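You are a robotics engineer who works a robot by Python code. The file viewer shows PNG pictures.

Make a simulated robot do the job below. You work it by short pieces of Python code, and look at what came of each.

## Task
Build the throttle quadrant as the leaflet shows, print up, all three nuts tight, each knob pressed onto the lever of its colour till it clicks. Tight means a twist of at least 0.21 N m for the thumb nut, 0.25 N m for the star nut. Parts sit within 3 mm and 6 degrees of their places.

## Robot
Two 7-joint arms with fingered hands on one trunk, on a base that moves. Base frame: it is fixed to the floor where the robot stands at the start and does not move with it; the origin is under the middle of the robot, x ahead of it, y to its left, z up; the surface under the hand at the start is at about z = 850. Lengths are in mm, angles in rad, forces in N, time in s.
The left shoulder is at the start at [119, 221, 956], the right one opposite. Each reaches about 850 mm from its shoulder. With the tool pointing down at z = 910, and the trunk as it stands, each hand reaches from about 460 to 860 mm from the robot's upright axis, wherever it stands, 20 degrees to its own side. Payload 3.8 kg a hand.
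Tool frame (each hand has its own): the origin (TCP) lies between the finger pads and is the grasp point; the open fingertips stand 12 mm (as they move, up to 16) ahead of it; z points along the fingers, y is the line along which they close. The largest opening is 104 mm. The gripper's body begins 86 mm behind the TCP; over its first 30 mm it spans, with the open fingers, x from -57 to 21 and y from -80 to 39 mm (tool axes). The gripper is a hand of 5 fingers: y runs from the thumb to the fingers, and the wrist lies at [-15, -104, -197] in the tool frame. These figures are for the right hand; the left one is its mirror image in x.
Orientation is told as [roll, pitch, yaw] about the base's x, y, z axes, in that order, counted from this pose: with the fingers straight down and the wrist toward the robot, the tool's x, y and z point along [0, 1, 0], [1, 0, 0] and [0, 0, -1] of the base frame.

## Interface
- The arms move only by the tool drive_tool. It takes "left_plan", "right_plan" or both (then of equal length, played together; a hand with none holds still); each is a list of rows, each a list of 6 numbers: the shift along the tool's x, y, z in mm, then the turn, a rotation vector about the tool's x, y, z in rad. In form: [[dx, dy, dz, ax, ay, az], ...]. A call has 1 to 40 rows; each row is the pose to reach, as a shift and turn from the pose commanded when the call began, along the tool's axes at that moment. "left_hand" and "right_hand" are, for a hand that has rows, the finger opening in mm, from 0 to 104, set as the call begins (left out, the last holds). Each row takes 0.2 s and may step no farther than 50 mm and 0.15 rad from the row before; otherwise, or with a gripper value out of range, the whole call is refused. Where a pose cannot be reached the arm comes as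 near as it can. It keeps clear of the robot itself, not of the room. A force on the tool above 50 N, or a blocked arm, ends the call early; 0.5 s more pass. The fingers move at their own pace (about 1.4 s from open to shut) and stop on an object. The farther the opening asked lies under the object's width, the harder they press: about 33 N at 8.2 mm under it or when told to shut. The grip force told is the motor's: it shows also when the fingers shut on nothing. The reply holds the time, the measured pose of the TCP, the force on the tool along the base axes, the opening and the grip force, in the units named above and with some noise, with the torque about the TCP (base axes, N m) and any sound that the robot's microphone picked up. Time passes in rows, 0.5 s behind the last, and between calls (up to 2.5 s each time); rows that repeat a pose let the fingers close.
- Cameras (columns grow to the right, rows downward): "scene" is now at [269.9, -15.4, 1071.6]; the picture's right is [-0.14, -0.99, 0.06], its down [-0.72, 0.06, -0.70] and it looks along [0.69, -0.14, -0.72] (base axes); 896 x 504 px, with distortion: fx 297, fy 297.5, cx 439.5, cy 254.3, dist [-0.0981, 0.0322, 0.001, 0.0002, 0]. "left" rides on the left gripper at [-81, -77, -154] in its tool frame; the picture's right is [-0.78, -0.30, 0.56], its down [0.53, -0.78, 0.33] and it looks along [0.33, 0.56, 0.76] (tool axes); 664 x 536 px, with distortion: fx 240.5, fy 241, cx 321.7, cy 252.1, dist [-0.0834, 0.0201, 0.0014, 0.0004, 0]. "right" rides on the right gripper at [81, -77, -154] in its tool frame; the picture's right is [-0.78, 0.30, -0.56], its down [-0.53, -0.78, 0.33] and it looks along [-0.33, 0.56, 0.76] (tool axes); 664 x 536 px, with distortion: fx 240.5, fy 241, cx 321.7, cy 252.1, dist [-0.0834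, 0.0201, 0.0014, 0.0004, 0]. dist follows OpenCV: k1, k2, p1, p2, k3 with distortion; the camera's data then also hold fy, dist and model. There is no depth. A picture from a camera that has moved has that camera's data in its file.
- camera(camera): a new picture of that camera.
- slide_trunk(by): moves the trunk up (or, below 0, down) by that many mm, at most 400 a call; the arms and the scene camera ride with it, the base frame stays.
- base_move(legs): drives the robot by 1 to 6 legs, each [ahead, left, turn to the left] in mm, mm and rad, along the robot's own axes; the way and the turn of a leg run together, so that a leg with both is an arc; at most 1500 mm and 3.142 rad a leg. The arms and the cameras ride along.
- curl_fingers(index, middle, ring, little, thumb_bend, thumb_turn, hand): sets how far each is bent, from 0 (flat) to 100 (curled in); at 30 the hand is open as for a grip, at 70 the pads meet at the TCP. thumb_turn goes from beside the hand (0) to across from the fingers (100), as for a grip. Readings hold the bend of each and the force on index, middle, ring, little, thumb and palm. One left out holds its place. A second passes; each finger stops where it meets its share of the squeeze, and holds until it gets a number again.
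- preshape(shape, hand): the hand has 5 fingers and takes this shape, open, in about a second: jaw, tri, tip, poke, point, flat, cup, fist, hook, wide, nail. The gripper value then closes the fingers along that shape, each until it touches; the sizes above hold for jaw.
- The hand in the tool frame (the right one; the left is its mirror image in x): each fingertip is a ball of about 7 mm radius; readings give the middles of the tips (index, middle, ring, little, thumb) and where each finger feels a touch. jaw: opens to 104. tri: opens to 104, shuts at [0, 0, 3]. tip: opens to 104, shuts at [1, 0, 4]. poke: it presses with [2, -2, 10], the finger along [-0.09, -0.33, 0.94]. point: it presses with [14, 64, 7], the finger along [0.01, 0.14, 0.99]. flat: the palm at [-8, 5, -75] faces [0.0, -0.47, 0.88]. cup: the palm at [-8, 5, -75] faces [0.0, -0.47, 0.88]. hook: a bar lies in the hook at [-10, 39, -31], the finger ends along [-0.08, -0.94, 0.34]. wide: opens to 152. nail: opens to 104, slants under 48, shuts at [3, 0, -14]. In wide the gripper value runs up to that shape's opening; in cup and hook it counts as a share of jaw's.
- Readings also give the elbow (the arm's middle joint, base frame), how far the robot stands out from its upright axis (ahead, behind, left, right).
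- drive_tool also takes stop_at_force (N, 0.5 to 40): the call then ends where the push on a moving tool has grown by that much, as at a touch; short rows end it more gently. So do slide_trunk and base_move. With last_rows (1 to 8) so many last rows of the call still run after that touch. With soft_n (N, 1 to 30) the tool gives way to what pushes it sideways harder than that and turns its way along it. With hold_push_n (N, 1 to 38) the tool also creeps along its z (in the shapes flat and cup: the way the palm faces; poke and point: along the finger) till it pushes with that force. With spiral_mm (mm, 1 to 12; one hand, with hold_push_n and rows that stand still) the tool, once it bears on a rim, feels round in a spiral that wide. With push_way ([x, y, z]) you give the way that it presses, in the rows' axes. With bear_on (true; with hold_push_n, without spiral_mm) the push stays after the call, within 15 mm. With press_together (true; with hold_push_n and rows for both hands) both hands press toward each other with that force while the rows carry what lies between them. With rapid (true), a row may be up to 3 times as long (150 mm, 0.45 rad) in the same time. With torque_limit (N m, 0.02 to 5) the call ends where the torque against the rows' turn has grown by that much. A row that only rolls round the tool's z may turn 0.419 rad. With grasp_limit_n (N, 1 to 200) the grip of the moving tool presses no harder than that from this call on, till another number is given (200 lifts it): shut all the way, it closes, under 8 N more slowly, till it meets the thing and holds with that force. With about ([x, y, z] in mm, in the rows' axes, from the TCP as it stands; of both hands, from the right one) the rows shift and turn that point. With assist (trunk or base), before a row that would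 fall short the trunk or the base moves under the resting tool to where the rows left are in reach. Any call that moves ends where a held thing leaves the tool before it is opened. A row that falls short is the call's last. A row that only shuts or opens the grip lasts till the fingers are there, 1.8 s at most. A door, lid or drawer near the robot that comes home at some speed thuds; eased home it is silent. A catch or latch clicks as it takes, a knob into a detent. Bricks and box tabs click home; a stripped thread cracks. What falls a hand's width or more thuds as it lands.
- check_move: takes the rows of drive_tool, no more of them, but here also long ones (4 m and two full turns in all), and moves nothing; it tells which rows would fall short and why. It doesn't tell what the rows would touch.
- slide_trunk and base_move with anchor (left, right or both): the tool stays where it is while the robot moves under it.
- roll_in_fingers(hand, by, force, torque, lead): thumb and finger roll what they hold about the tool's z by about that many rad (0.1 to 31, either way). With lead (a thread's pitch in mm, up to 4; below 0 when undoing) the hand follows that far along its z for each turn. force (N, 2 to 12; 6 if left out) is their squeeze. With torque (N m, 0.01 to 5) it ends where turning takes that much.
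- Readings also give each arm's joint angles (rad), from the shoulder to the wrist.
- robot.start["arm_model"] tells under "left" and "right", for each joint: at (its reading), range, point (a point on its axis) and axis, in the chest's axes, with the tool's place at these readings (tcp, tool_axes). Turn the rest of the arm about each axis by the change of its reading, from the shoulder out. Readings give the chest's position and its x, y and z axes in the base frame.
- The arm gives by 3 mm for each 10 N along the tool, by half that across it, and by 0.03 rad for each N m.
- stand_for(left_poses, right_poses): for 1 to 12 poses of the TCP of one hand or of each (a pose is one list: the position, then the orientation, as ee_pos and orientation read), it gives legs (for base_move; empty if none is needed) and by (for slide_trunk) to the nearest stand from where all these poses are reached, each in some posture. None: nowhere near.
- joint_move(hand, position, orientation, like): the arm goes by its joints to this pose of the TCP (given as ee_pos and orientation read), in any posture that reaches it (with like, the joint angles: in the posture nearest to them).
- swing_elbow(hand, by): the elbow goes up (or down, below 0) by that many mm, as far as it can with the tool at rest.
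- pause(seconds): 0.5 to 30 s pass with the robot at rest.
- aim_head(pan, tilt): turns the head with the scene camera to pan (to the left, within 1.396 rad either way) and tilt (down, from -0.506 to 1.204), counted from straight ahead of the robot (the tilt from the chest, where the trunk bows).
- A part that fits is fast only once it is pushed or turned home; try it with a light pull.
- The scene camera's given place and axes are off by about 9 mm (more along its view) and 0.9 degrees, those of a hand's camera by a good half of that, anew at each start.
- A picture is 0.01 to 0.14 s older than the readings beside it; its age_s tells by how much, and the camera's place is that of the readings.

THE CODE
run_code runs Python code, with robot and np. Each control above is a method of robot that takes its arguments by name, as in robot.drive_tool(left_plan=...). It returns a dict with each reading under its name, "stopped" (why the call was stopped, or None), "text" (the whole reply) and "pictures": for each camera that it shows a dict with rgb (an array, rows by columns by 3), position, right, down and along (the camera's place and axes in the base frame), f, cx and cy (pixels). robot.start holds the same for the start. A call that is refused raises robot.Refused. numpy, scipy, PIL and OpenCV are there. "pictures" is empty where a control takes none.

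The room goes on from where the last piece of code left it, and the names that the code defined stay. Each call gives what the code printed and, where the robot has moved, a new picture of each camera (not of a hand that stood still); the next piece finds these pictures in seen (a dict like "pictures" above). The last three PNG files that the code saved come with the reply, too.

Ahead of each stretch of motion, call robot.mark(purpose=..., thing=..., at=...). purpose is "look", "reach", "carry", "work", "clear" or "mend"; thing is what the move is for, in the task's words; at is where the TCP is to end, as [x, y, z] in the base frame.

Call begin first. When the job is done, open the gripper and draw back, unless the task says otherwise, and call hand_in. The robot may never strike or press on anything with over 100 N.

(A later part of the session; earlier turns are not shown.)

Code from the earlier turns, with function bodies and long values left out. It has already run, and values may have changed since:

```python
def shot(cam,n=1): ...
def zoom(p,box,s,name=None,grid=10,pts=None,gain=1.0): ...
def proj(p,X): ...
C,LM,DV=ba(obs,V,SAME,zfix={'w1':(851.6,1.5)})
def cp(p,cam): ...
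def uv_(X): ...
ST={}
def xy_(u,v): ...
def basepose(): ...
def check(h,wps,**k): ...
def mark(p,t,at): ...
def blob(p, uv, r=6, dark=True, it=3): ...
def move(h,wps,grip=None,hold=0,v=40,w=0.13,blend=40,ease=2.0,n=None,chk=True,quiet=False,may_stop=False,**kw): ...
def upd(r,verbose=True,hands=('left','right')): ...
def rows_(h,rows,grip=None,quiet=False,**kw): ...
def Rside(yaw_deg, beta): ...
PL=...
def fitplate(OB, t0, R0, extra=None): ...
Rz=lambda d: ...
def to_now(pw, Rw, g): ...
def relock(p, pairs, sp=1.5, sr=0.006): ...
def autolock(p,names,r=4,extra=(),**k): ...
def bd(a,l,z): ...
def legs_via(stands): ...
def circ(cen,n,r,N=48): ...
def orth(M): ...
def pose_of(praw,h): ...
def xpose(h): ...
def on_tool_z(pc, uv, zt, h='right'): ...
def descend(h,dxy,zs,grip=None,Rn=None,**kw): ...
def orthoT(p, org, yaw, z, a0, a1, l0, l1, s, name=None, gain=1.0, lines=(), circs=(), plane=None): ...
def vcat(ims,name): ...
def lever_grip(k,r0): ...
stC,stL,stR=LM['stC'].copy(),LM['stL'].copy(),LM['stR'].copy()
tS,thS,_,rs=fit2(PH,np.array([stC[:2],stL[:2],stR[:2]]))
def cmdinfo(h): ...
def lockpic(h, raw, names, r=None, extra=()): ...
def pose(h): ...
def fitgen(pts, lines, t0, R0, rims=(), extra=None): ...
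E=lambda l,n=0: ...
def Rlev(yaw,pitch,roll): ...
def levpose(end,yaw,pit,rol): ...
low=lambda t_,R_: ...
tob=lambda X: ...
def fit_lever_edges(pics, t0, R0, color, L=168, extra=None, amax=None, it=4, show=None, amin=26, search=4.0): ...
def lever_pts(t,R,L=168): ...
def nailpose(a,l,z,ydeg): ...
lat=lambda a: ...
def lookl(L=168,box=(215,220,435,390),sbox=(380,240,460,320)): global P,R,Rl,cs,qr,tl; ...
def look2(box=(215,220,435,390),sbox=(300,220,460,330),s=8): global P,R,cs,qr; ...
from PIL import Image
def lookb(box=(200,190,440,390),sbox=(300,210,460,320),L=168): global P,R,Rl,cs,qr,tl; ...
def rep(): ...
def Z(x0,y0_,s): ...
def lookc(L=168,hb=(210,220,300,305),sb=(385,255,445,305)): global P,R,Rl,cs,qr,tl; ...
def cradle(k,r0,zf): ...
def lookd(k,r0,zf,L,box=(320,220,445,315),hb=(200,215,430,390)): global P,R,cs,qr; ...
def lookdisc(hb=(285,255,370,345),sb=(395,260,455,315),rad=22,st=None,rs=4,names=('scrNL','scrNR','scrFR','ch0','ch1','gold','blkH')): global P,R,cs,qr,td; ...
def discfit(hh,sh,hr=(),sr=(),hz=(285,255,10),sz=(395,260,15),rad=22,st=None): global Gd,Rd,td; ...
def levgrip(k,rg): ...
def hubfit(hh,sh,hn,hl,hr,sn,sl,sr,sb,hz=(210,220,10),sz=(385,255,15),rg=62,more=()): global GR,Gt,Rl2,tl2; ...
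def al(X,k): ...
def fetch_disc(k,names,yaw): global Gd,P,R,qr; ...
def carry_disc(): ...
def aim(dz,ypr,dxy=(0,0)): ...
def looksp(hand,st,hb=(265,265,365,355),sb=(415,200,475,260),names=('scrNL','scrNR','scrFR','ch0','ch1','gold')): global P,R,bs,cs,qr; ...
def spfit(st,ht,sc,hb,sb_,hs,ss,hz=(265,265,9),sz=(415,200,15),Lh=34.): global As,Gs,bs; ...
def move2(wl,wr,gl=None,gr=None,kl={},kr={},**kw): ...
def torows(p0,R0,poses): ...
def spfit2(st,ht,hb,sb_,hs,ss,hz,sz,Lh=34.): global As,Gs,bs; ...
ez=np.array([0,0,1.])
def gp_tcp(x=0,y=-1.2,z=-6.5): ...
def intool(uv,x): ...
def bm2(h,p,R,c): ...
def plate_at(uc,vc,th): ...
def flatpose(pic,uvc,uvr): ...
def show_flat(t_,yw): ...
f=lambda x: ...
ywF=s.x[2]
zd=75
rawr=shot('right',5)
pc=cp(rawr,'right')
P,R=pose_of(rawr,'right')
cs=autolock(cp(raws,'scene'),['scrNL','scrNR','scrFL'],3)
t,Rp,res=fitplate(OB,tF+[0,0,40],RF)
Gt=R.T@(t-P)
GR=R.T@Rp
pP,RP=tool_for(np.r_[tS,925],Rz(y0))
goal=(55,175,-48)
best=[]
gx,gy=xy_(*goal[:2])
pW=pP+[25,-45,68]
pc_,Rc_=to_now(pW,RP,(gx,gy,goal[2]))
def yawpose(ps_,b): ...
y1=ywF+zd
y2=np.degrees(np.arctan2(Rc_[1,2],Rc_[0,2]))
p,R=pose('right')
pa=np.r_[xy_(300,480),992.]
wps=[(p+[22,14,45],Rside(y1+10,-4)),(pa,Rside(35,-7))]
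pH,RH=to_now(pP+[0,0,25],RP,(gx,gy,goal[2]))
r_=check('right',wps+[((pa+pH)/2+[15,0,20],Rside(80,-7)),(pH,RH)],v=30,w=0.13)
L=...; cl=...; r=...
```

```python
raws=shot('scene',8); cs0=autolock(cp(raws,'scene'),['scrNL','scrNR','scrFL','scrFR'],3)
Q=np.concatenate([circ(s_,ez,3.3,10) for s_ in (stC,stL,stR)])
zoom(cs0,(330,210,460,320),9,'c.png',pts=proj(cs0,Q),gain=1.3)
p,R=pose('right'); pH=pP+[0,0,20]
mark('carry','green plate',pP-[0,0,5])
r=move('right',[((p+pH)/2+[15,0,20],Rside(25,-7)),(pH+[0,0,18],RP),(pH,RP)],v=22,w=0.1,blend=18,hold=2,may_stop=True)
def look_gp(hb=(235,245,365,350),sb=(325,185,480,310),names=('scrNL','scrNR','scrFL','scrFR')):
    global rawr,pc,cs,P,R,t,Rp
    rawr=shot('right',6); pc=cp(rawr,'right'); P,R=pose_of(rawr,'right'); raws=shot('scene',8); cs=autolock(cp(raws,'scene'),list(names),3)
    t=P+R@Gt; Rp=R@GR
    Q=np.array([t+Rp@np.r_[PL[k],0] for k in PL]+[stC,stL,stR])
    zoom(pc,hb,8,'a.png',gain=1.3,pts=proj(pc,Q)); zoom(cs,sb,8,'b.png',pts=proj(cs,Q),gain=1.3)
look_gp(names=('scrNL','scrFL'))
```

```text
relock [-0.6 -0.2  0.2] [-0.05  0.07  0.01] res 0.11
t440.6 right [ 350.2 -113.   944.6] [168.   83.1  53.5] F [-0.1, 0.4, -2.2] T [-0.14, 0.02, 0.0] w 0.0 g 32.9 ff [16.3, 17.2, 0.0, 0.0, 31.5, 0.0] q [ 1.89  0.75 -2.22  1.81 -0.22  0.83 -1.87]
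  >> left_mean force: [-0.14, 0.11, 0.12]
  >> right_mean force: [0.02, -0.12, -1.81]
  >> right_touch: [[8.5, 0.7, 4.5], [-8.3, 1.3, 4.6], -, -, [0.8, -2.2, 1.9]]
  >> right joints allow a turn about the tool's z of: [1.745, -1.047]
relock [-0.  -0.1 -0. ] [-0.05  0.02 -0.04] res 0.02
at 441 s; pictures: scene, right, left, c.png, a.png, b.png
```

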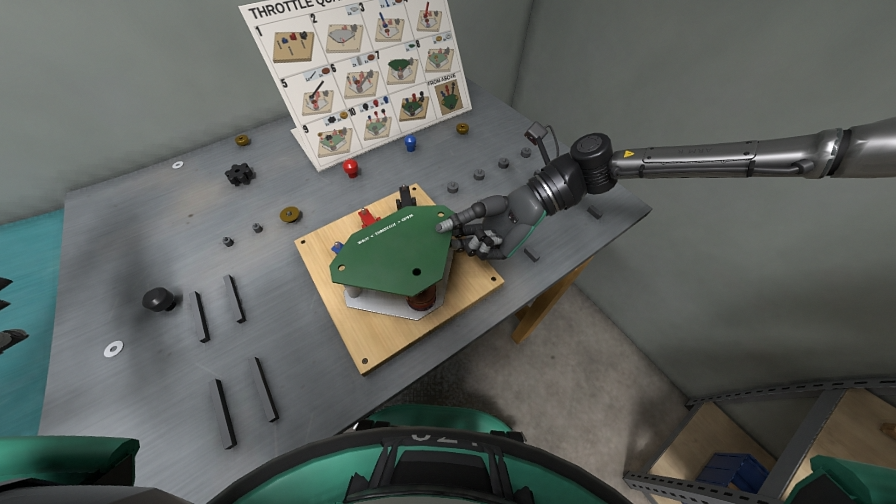

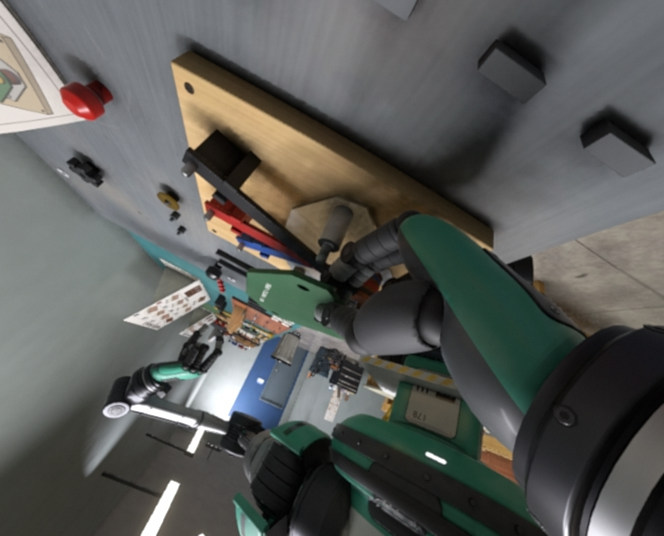

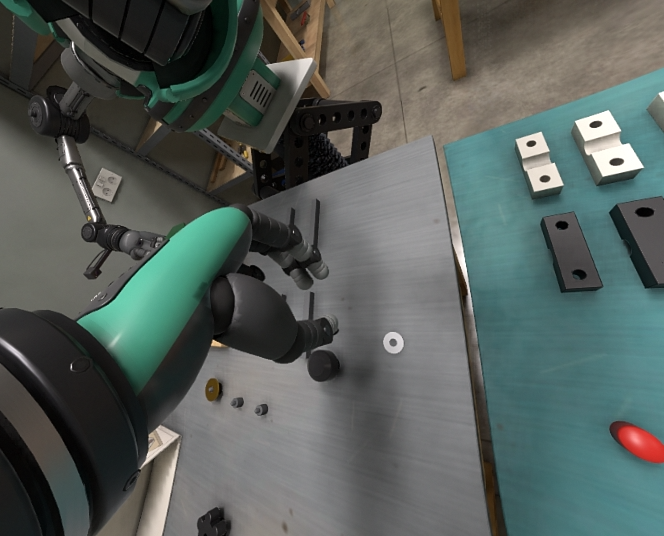

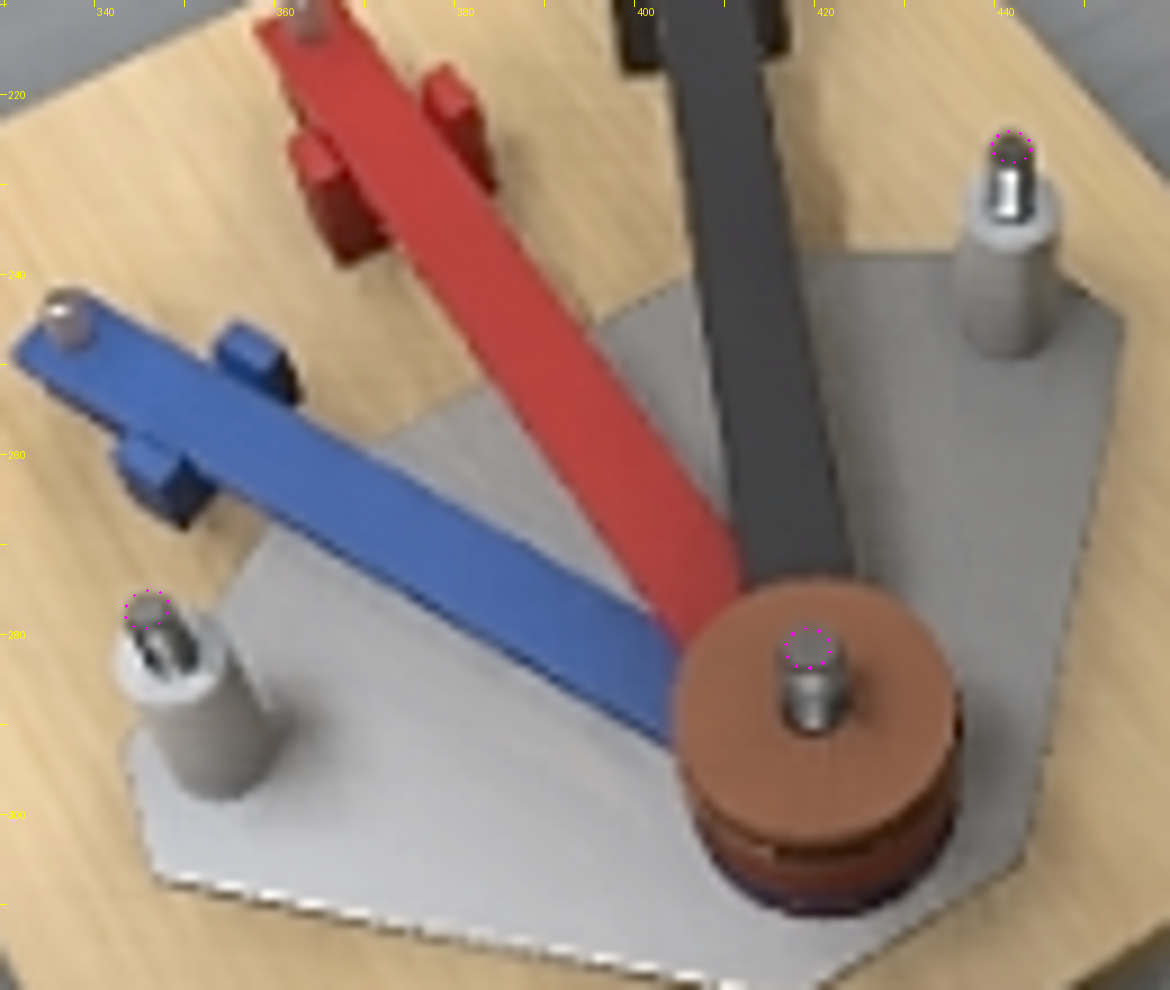

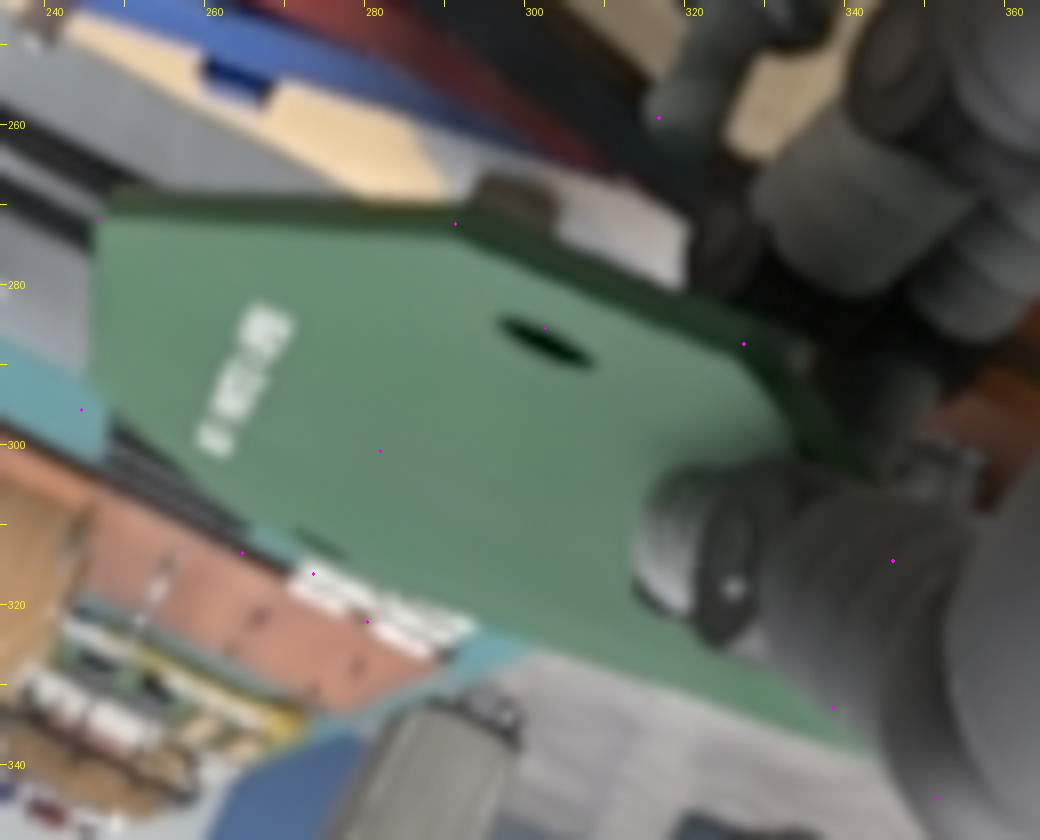

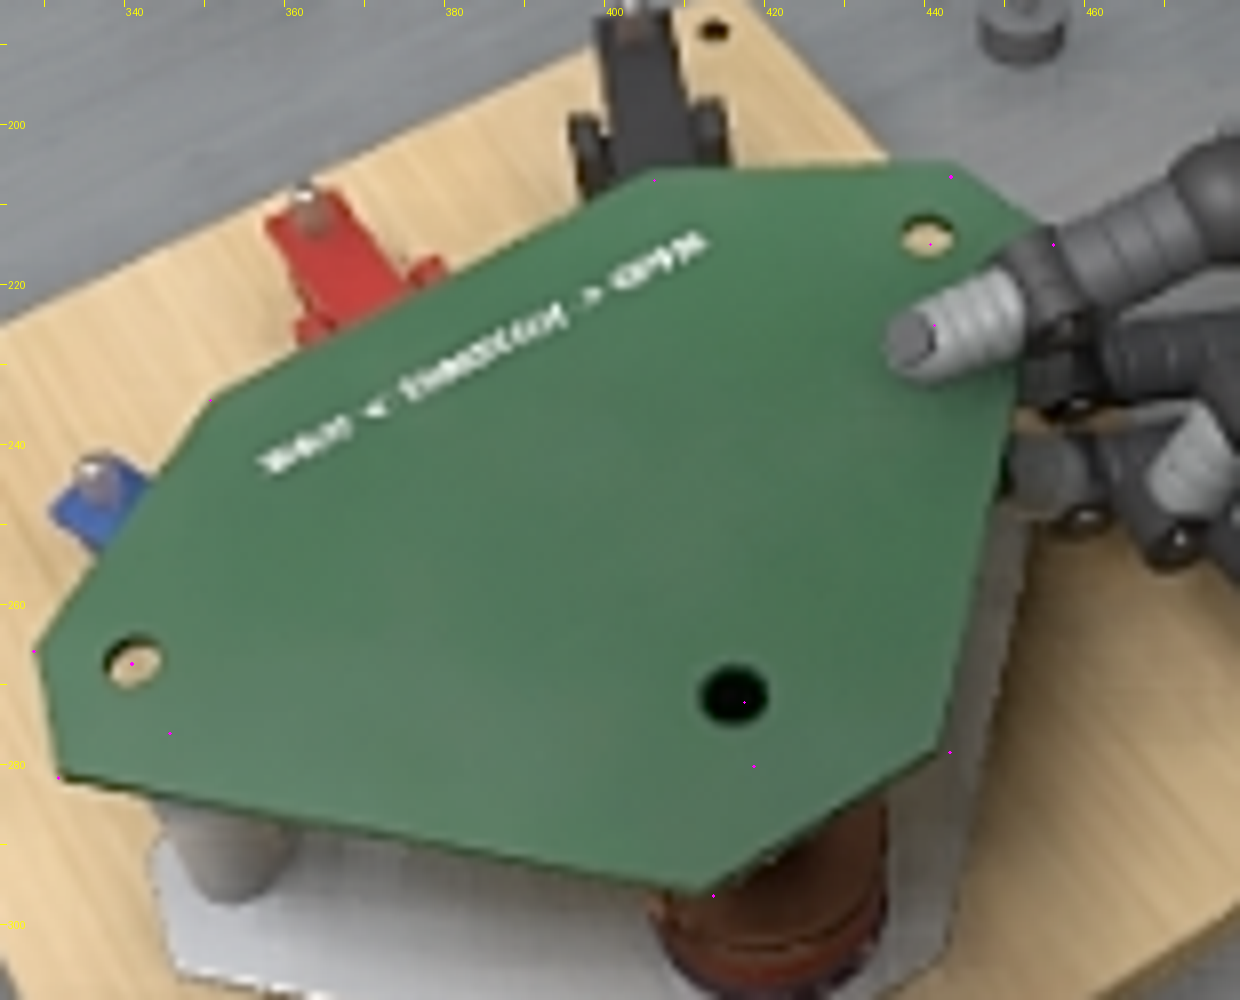

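```python
def lock_gp(uvst=None):
    pairs=[(LM['scrFR'],blob(pc,proj(pc,LM['scrFR'])[0],9)),(LM['scrFL'],blob(pc,proj(pc,LM['scrFL'])[0],4))]
    print([(proj(pc,a)[0].round(1),np.round(b,1)) for a,b in pairs])
    if uvst is not None: pairs.append((stR,np.array(uvst)))
    return relock(pc,pairs,sp=2.5,sr=0.0015)
qr=lock_gp()
Q=np.concatenate([circ(stR,ez,3.3,10),circ(np.r_[stR[:2],907],ez,9,16),circ(np.r_[stR[:2],873],ez,9,16),[LM['scrFR'],LM['scrFL'],LM['gold']]])
zoom(qr,(300,190,370,280),11,'a.png',gain=1.8,pts=proj(qr,Q)); zoom(qr,(150,70,260,250),6,'b.png',gain=1.2,pts=proj(qr,Q))
```

```text
[(array([185.4,  85. ]), array([188.7,  87.7])), (array([212.2, 229.7]), array([213.9, 230.4]))]
relock [ 1.8 -1.4  0.5] [ 0.01 -0.01 -0.02] res 0.12
at 441 s; pictures: a.png, b.png
```

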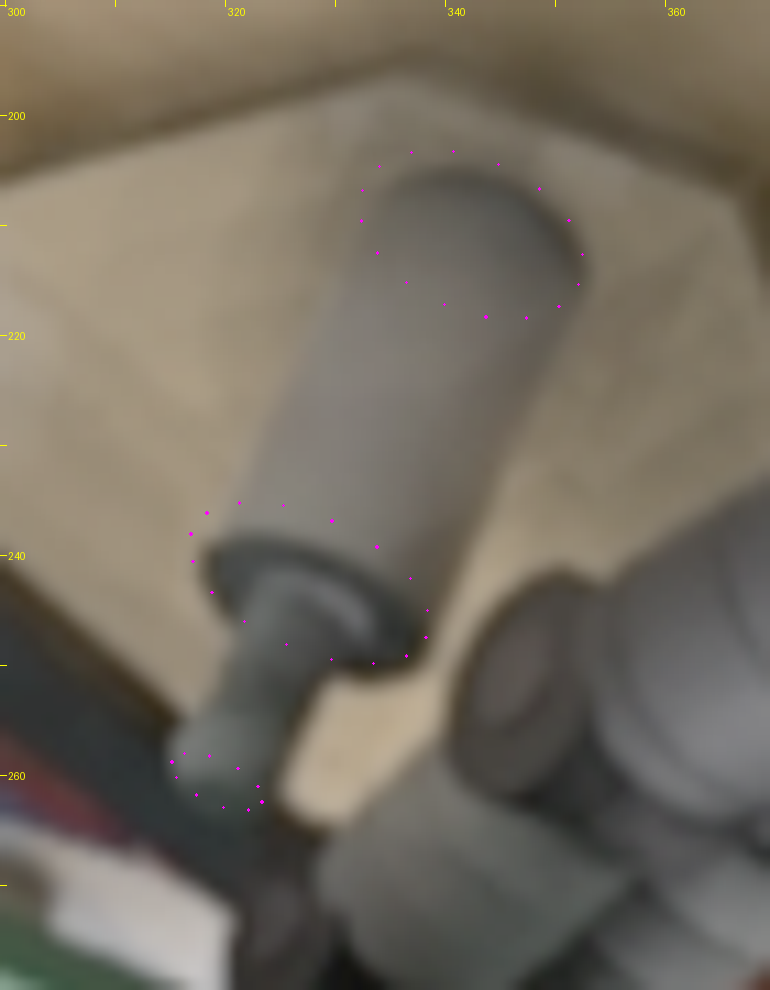

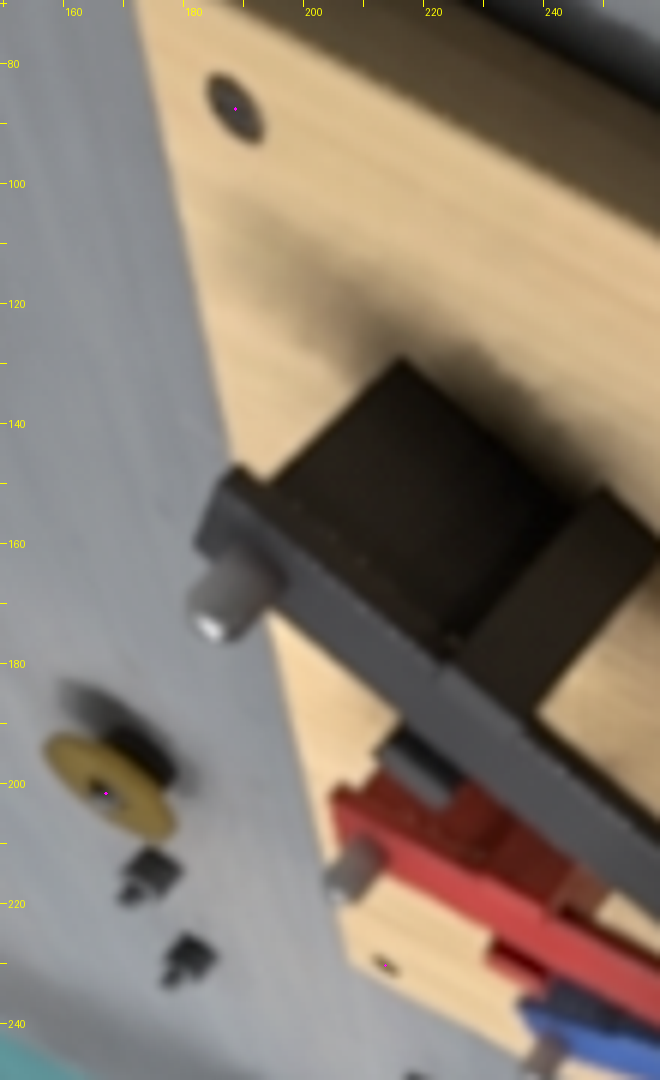

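```python
def fit_gp(hp,sp_,hz=(235,245,8),sz=(325,185,8)):
    global t,Rp,Gt,GR,Pt
    zh=Z(*hz); zs=Z(*sz)
    OB=[(qr,k,zh(*v),1.0 if k[0]=='h' else .6) for k,v in hp.items()]+[(cs,k,zs(*v),2.0 if k[0]=='h' else .8) for k,v in sp_.items()]
    t,Rp,res=fitplate(OB,t,Rp); print('res',res.round(1))
    Pt=P+np.array(qr['position'])-pc['position']; Gt=R.T@(t-Pt); GR=R.T@Rp; print('true-cmd',(Pt-pose('right')[0]).round(2))
    for k,s_ in (('hc',stC),('hl',stL),('hr',stR)): print(k,'underside - tip',(t+Rp@np.r_[PL[k],-4]-s_).round(2))
    print('yaw',np.degrees(np.arctan2(Rp[1,0],Rp[0,0])).round(2),'slopes',np.degrees(Rp[2,:2]).round(2),'droop',np.degrees(np.arctan2(GR[2,2],-GR[1,2])).round(1))
fit_gp({'hr':(546,342),'hl':(322,543),'c5':(97,218),'c6':(455,238),'c7':(740,360),'c4':(88,385)},
       {'hl':(133,661),'hc':(734,695),'hr':(927,236),'c3':(36,650),'c2':(61,773),'c1':(703,888),'c8':(938,740),'c4':(214,396),'c5':(645,169),'c6':(949,162)})
Q=np.concatenate([circ(t+Rp@np.r_[PL[k],0],ez,rr,16) for k,rr in (('hc',5.5),('hl',5),('hr',5))])
zoom(cs,(330,205,450,285),10,'b.png',pts=proj(cs,Q),gain=1.3)
print(tS,[ (bd(*PL[k],0)[:2]-s_[:2]).round(2) for k,s_ in (('hc',stC),('hl',stL),('hr',stR))])
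```

```text
res [-0.3 -0.4 -0.3  0.2  0.4 -0.2 -0.1  0.1  0.   0.3  0.1 -0.  -0.1 -0.   0.2  0.1 -0.  -0.6  0.1 -0.1 -0.1  0.1 -0.2  0.1  0.1  0.5 -0.2  0.2  0.7  0.3 -0.1
  0.3]
true-cmd [ 2.93 -1.48  1.77]
hc underside - tip [ 3.37 -0.29 15.33]
hl underside - tip [ 4.01 -1.02 14.24]
hr underside - tip [ 2.76 -0.45 19.78]
yaw -10.09 slopes [-0.18 -2.02] droop 8.8
[324.89 -42.2 ] [array([-0.07, -0.04]), array([ 0.03, -0.11]), array([0.04, 0.15])]
at 441 s; pictures: scene, b.png
```

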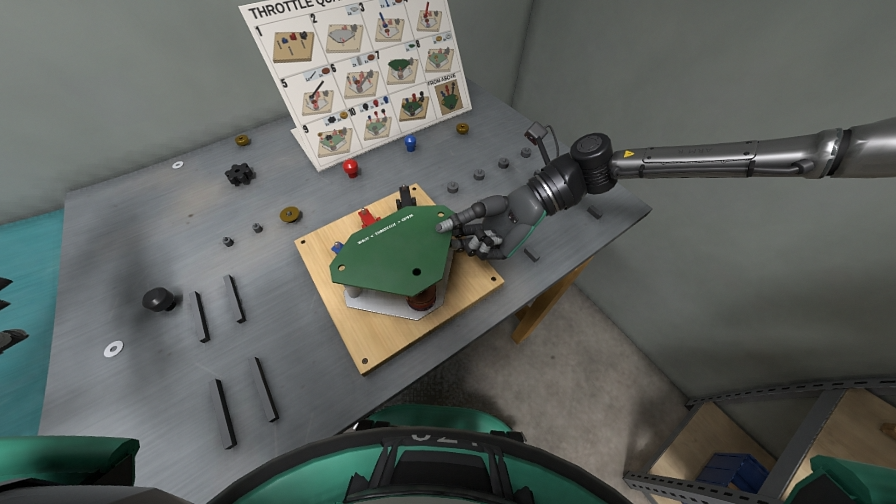

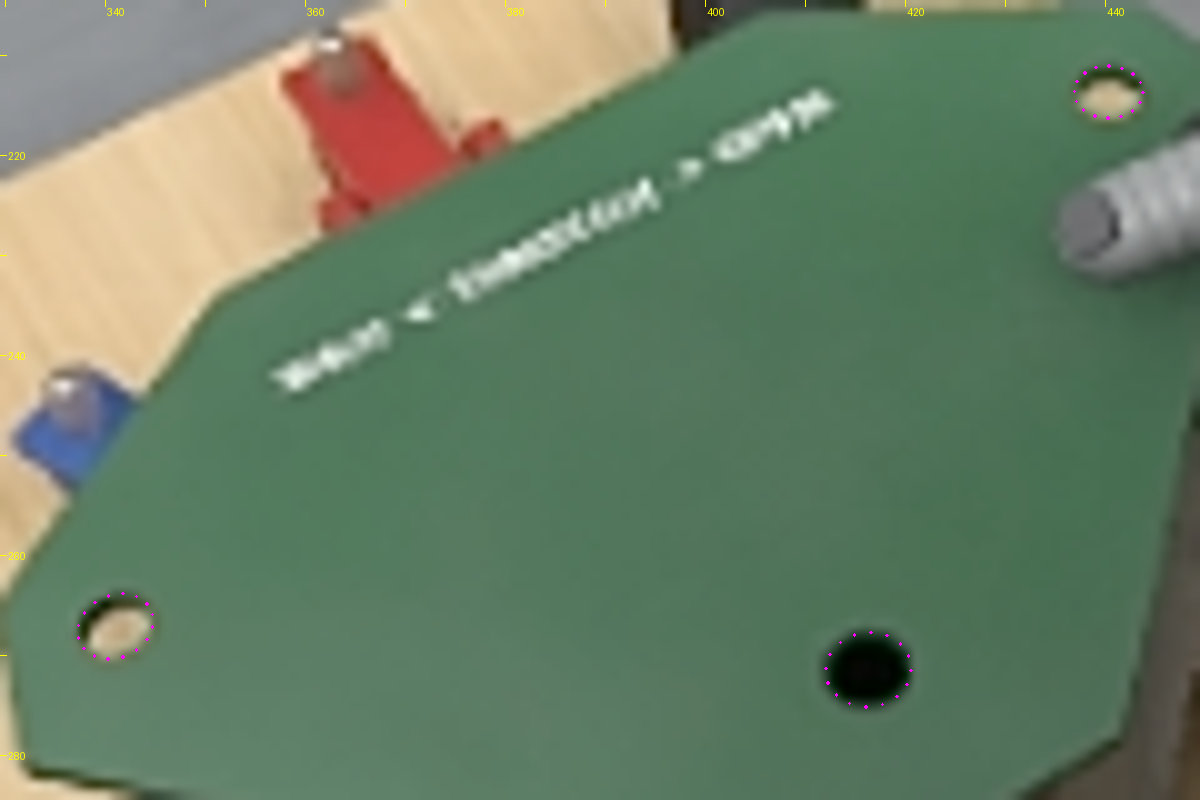

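```python
def gp_corr(dz):
    H=np.array([t+Rp@np.r_[PL[k],-3] for k in ('hc','hl','hr')])[:,:2]; S=np.array([stC,stL,stR])[:,:2]
    hm,sm=H.mean(0),S.mean(0); A=H-hm;B=S-sm; a=np.degrees(np.arctan2((A[:,0]*B[:,1]-A[:,1]*B[:,0]).sum(),(A*B).sum()))
    p,R_=pose('right'); pn=p+(np.r_[sm,0]+Rz(a)@(Pt-np.r_[hm,0])-Pt)-[0,0,dz]; print('shift',(sm-hm).round(2),'turn',round(a,2)); return pn,Rz(a)@R_
pn,Rn=gp_corr(12)
r=move('right',[(pn,Rn)],n=4,hold=2,may_stop=True)
look_gp(names=('scrNL','scrFL','scrFR')); qr=lock_gp()
```

```text
shift [-3.39  0.55] turn 0.47
t442.0 right [ 347.6 -111.6  933.9] [168.2  83.1  53.7] F [-0.3, 0.5, -1.8] T [-0.11, 0.07, -0.03] w 0.0 g 33.3 ff [16.3, 17.2, 0.0, 0.1, 31.5, 0.0] q [ 1.86  0.75 -2.22  1.8  -0.23  0.82 -1.89]
  >> left_mean force: [0.28, -0.07, 0.15]
  >> right_mean force: [0.36, 0.18, -1.89]
  >> right_touch: [[8.2, 1.1, 4.1], [-7.8, 0.8, 5.2], -, -, [1.2, -3.2, 1.9]]
  >> right joints allow a turn about the tool's z of: [1.745, -1.047]
relock [-0.  -0.2 -0. ] [-0.02  0.02 -0.05] res 0.04
[(array([167.3,  92.6]), array([172.9,  94.6])), (array([204.6, 235.8]), array([207.3, 236. ]))]
relock [ 2.5 -1.3  1.6] [ 0.02 -0.01 -0.03] res 0.2
at 442 s; pictures: scene, right, a.png, b.png
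```

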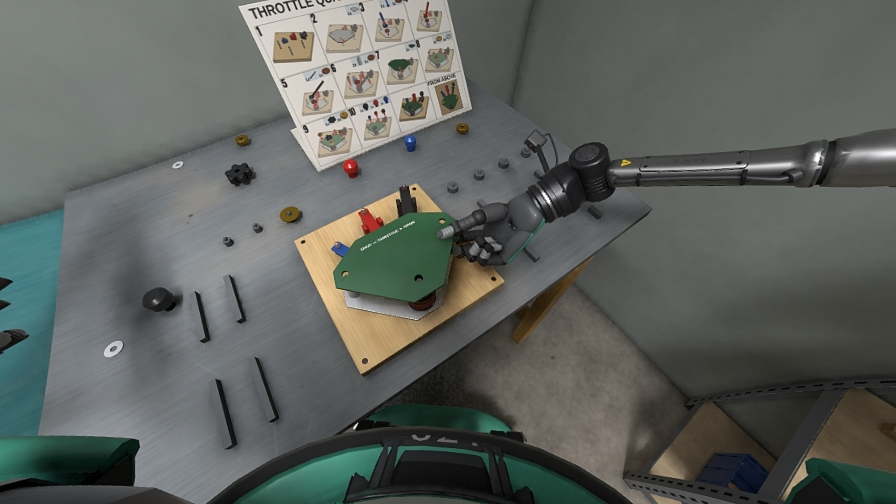

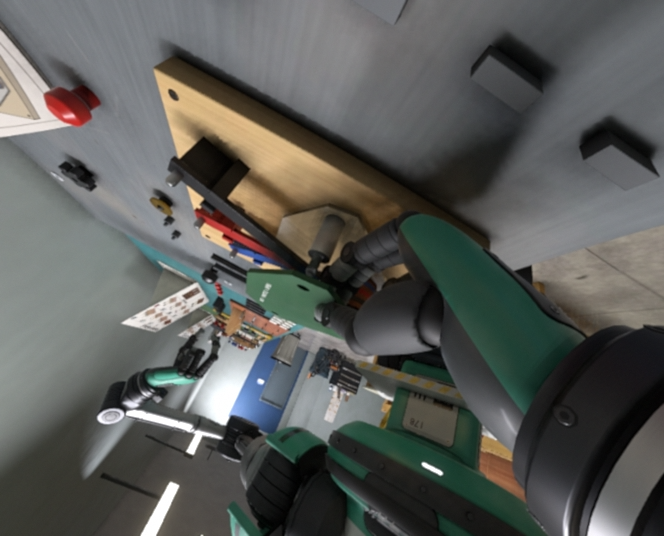

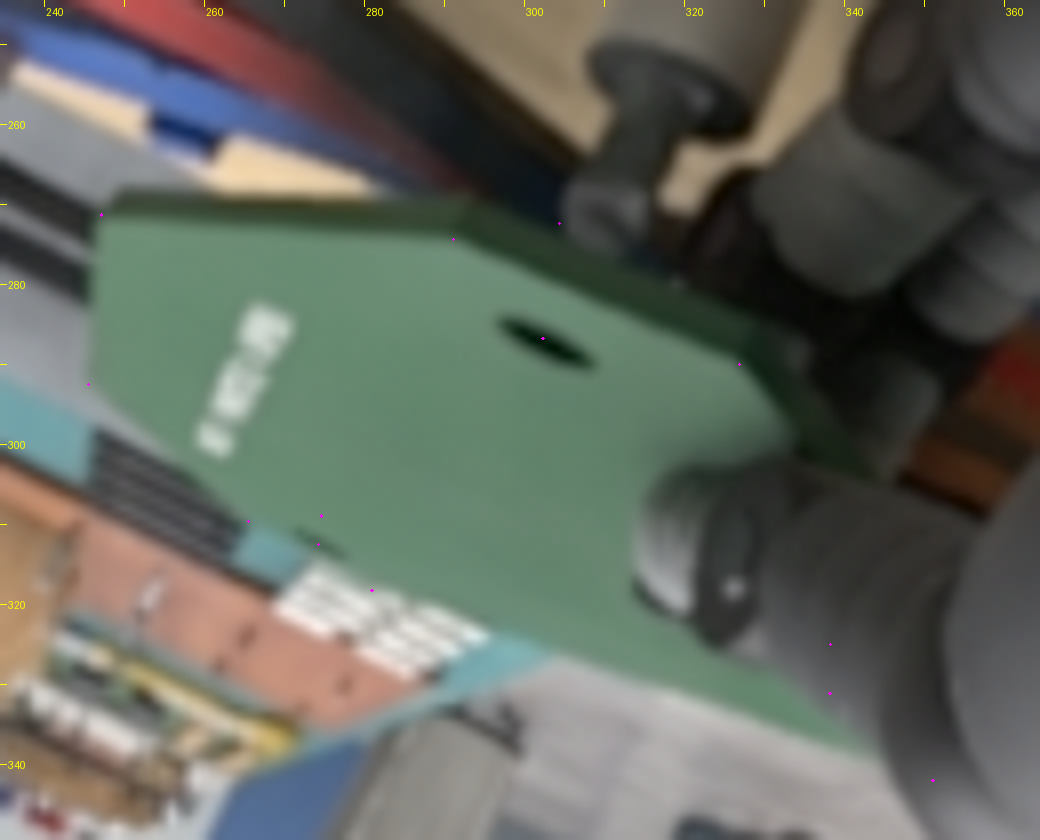

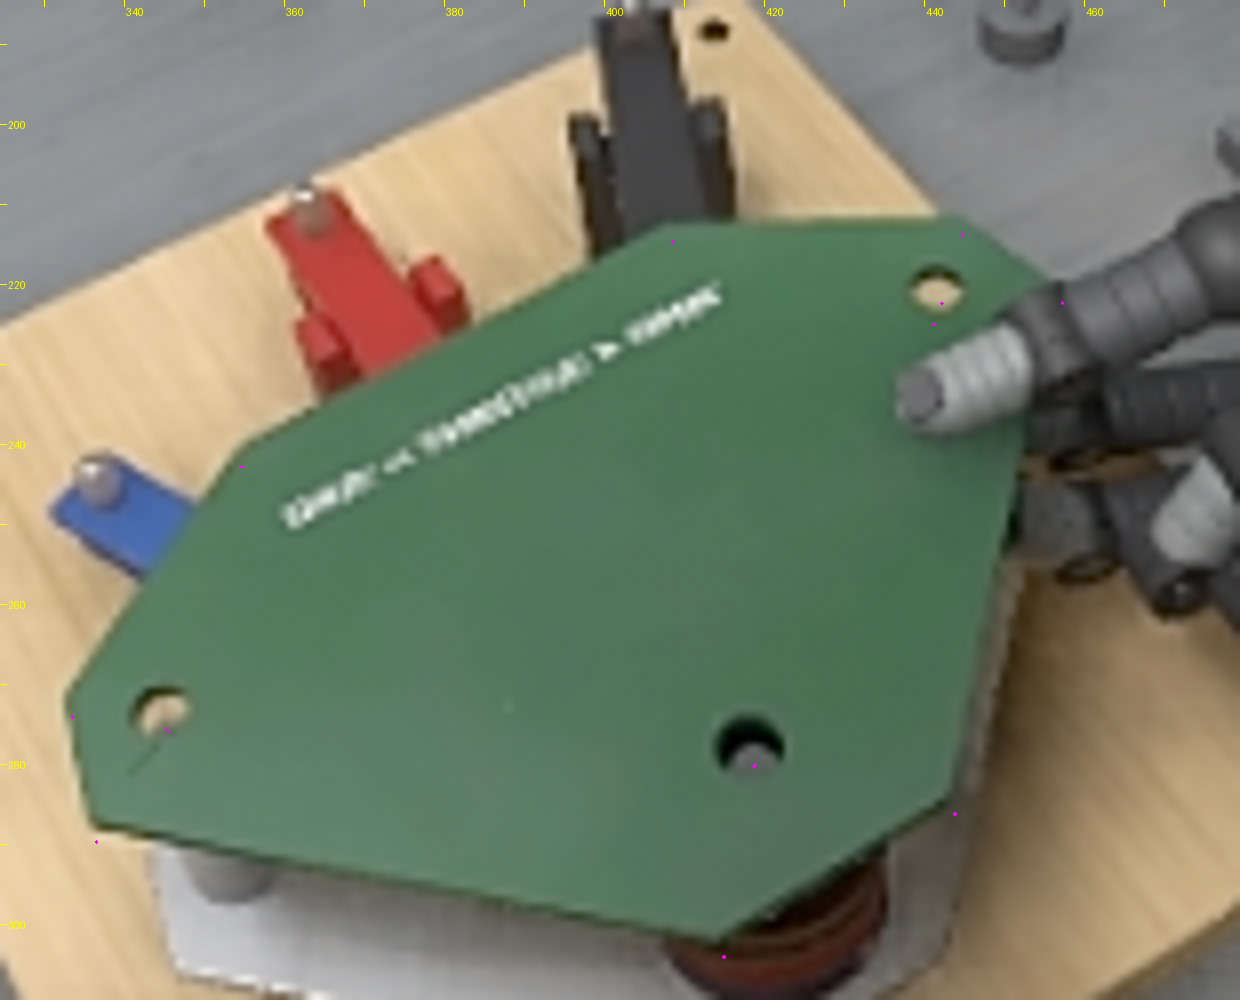

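```python
fit_gp({'hr':(546,342),'hl':(322,543),'c5':(97,218),'c6':(455,238),'c7':(740,360),'c4':(88,385)},
       {'hl':(160,711),'hc':(750,746),'hr':(937,287),'c3':(65,697),'c2':(90,820),'c1':(719,935),'c8':(947,792),'c4':(240,444),'c5':(664,225),'c6':(958,216)})
Q=np.concatenate([circ(t+Rp@np.r_[PL[k],0],ez,rr,16) for k,rr in (('hc',5.8),('hl',5),('hr',5))]+[circ(s_,ez,rr,10) for s_,rr in ((stC,4),(stL,3.3),(stR,3.3))])
ims=[zoom(cs,b_,22,None,pts=proj(cs,Q),gain=1.3) for b_ in ((335,264,355,284),(408,268,428,288),(432,212,452,232))]
im=Image.new('RGB',(1320,440)); [im.paste(a,(440*i,0)) for i,a in enumerate(ims)]; im.save('b.png')
Q=np.concatenate([circ(stR,ez,3.3,10),circ(t+Rp@np.r_[PL['hr'],0],ez,5,16)])
zoom(qr,(290,245,340,300),16,'a.png',gain=1.8,pts=proj(qr,Q))
```

```text
res [-0.3 -0.3 -0.4  0.2  0.3 -0.1 -0.1  0.2  0.   0.3  0.   0.   0.2 -0.2 -0.  -0.  -0.  -0.1  0.2  0.1  0.1  0.2 -0.1  0.2  0.2  0.4 -0.3  0.5  0.4 -0.   0.
  0.2]
true-cmd [ 2.29 -1.75  1.62]
hc underside - tip [0.29 0.02 2.88]
hl underside - tip [ 1.04 -0.84  1.88]
hr underside - tip [-0.47 -0.21  7.59]
yaw -10.18 slopes [-0.01 -2.08] droop 8.7
at 442 s; pictures: scene, b.png, a.png
```

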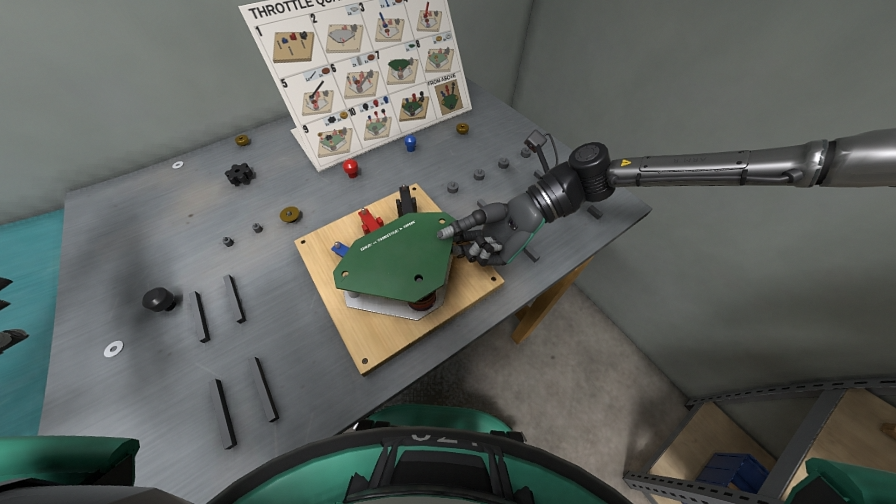

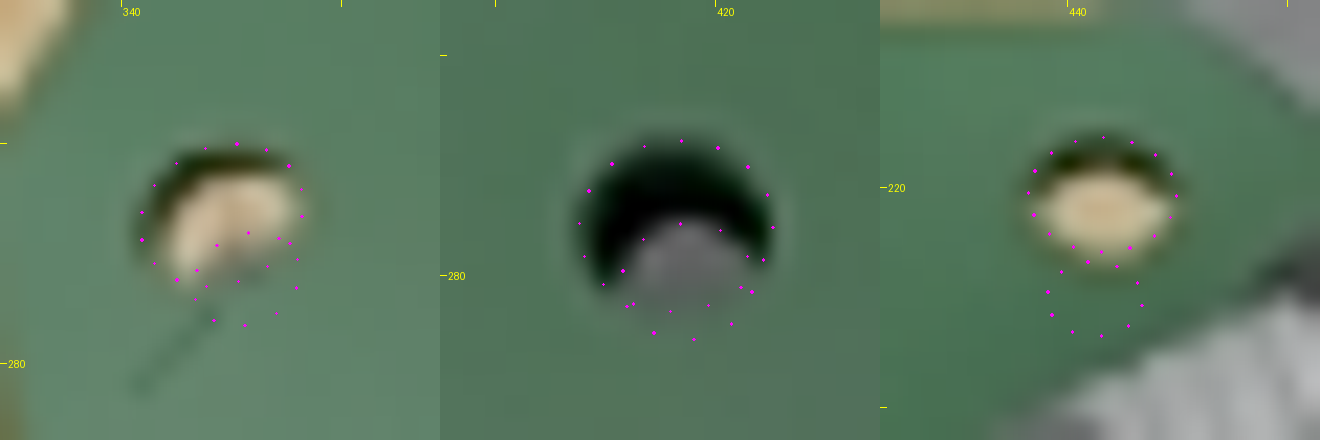

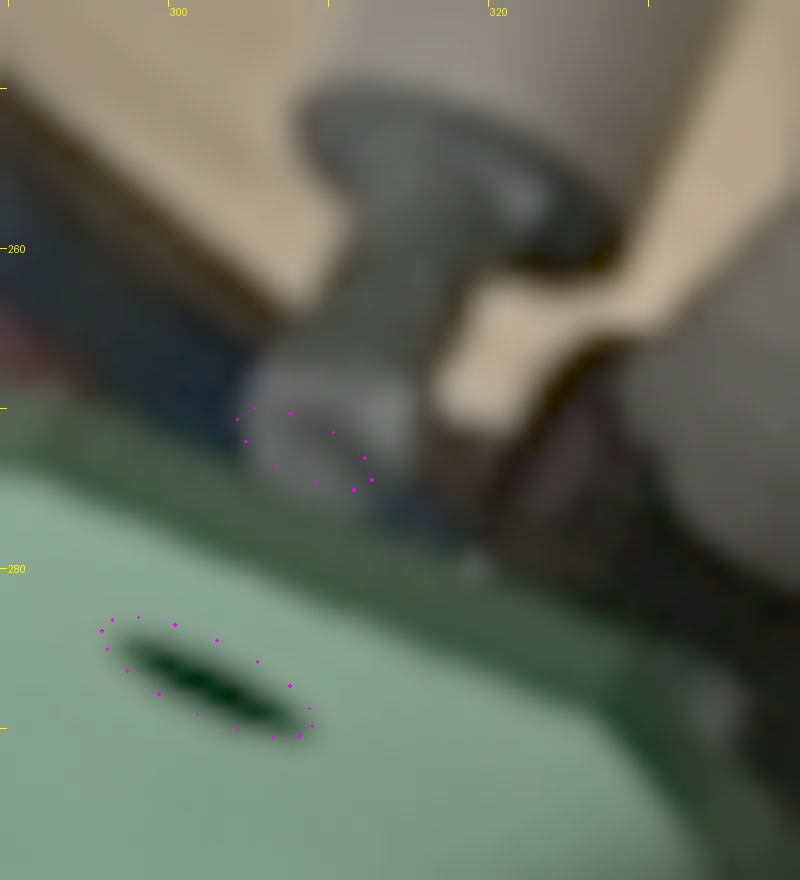

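```python
pn,Rn=gp_corr(0); p,R_=pose('right')
Rn=Rz(0.45)@R_
r=rows_('right',torows(p,R_,[(pn-[0,0,z],Rn) for z in (0,0.5,2,4,6,8,10,12,14)]),stop_at_force=3.0)
look_gp(names=('scrNL','scrFL','scrFR')); qr=lock_gp()
```

```text
shift [-0.29  0.31] turn 0.57
t444.1 right [ 347.  -112.8  919.9] [169.3  82.9  55.6] F [-1.2, 0.6, -0.3] T [-0.2, 0.11, -0.01] w 0.0 g 33.1 ff [16.3, 19.0, 0.0, 0.1, 31.8, 0.1] q [ 1.82  0.74 -2.22  1.76 -0.23  0.83 -1.91]
  >> right_touch: [[8.3, 0.9, 4.5], [-8.4, 1.1, 4.3], -, -, [1.5, -2.8, 2.1]]
  >> right joints allow a turn about the tool's z of: [1.571, -1.047]
relock [ 0.1 -0.2 -0.1] [-0.02  0.01 -0.05] res 0.05
[(array([154.5,  98.1]), array([160.7, 102. ])), (array([198.5, 239.7]), array([201.5, 240.9]))]
relock [ 3.4 -1.7  0.6] [ 0.01 -0.01 -0.04] res 0.25
at 444 s; pictures: scene, right, a.png, b.png
```

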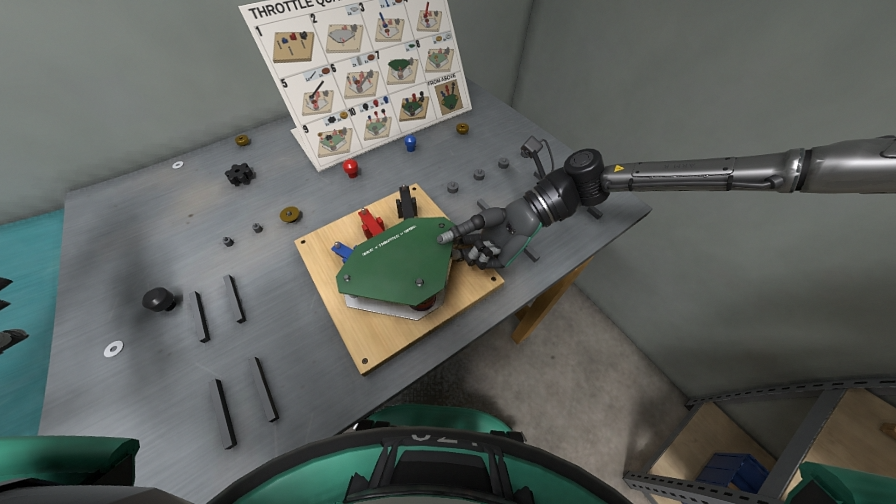

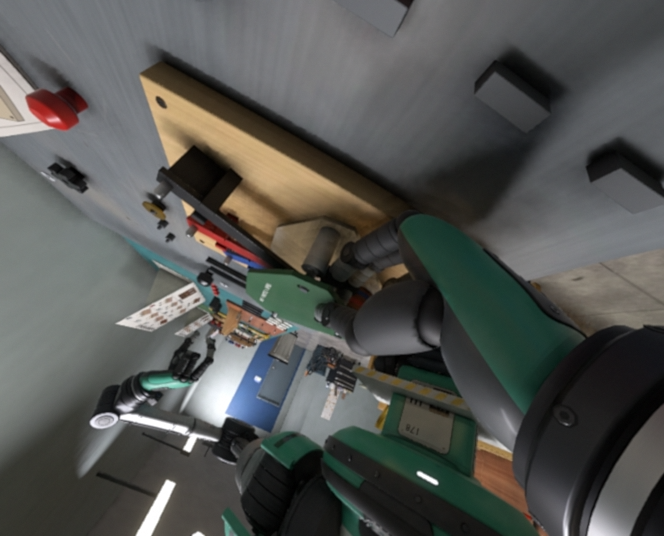

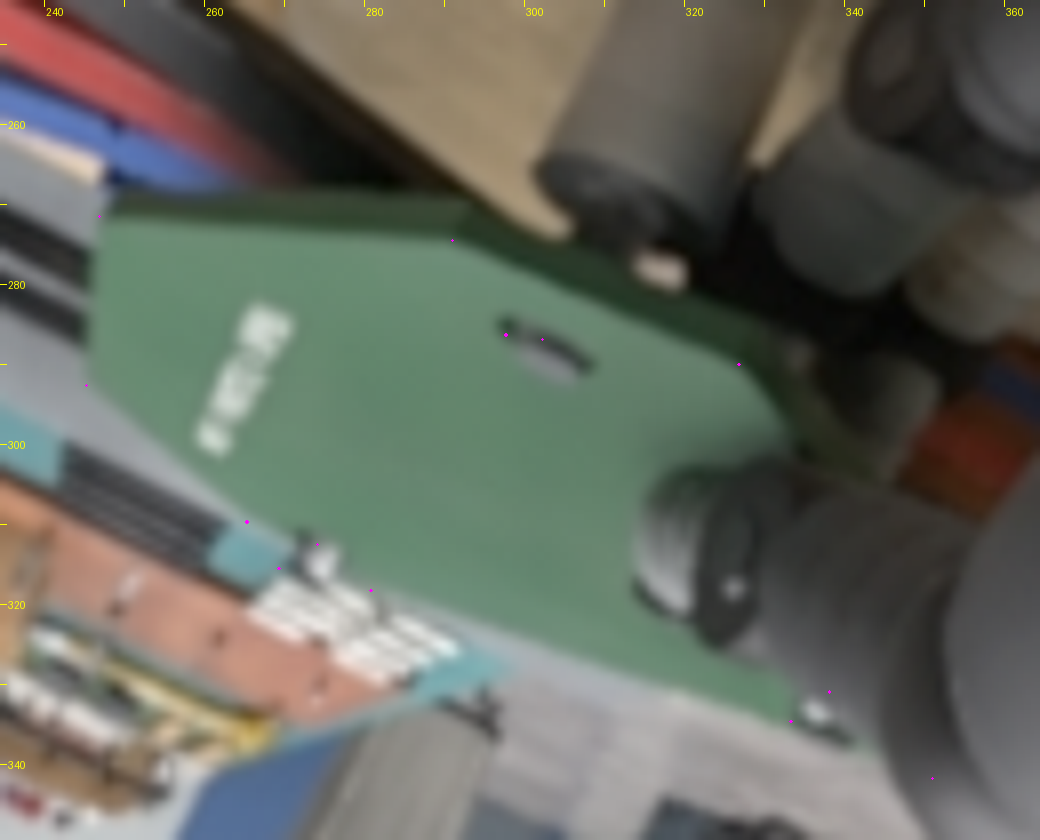

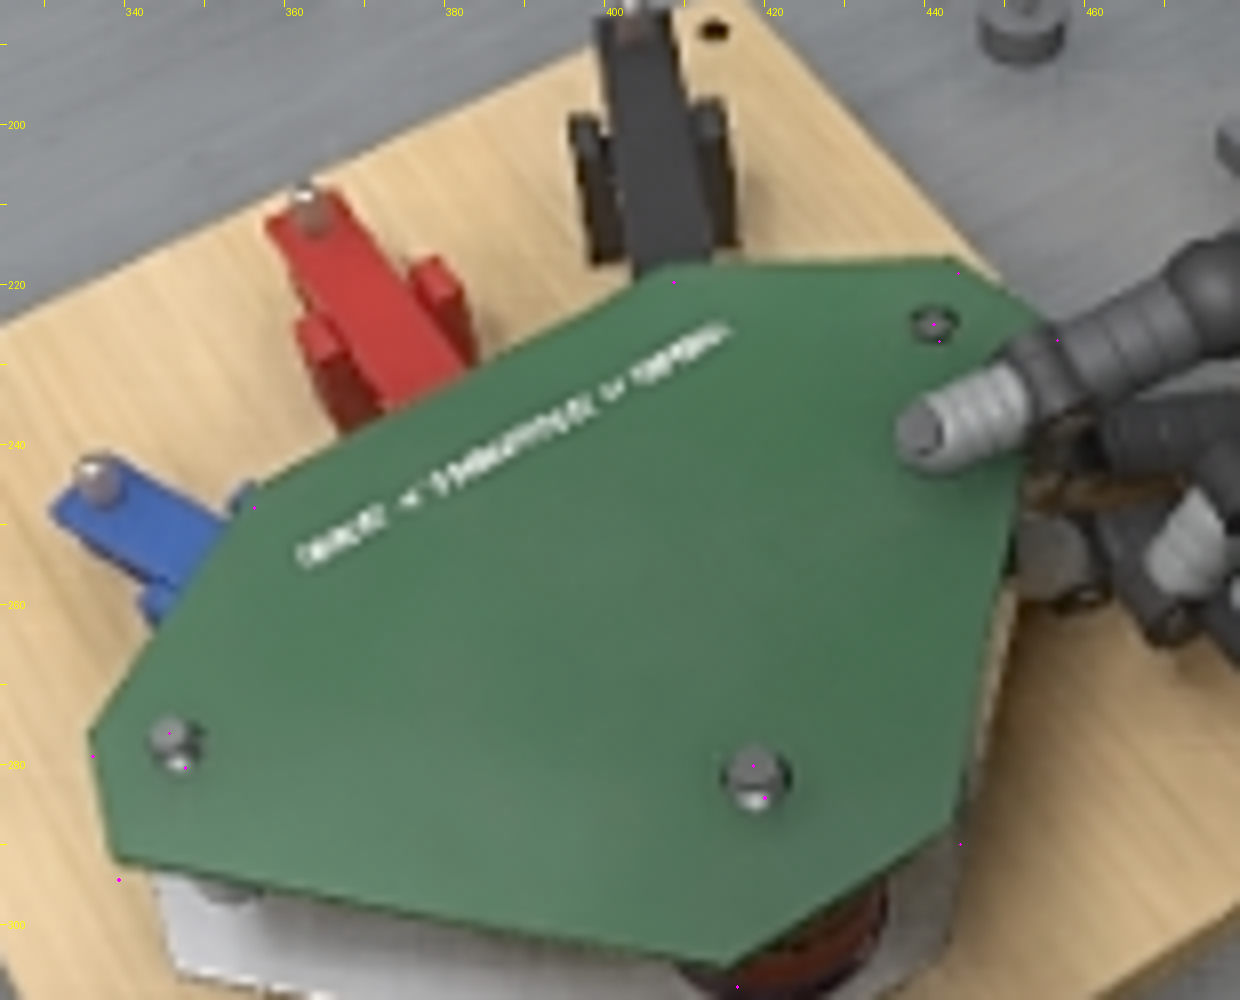

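```python
print('closed PIP',intool((347.5,254),16).round(1),'DIP',intool((324,274),16).round(1),'open30 PIP',intool((352.5,238),16).round(1),'DIP',intool((331,258),16).round(1))
Pt=P+np.array(qr['position'])-pc['position']
for nm,q_ in (('PIP',intool((347.5,254),16)),('PIPopen',intool((352.5,238),16))):
    w_=Pt+R@q_; print(nm,w_.round(1),tob(w_))
print(tob(Pt),tob(Pt+R@[0,33,-75]),Pt+R@[0,33,-75])
```

```text
closed PIP [ 16.   23.6 -32.7] DIP [16.  14.8 -9.2] open30 PIP [ 16.   37.9 -33. ] DIP [ 16.   28.6 -11.5]
PIP [ 354.4 -149.2  894.9] [  46.92 -100.56  894.86]
PIPopen [ 355.2 -148.   880.6] [ 47.55 -99.26 880.62]
[ 38.09 -67.82 921.95] [  21.73 -136.32  880.06] [ 323.54 -180.23  880.06]
at 444 s; pictures: none, as the robot has not moved
```

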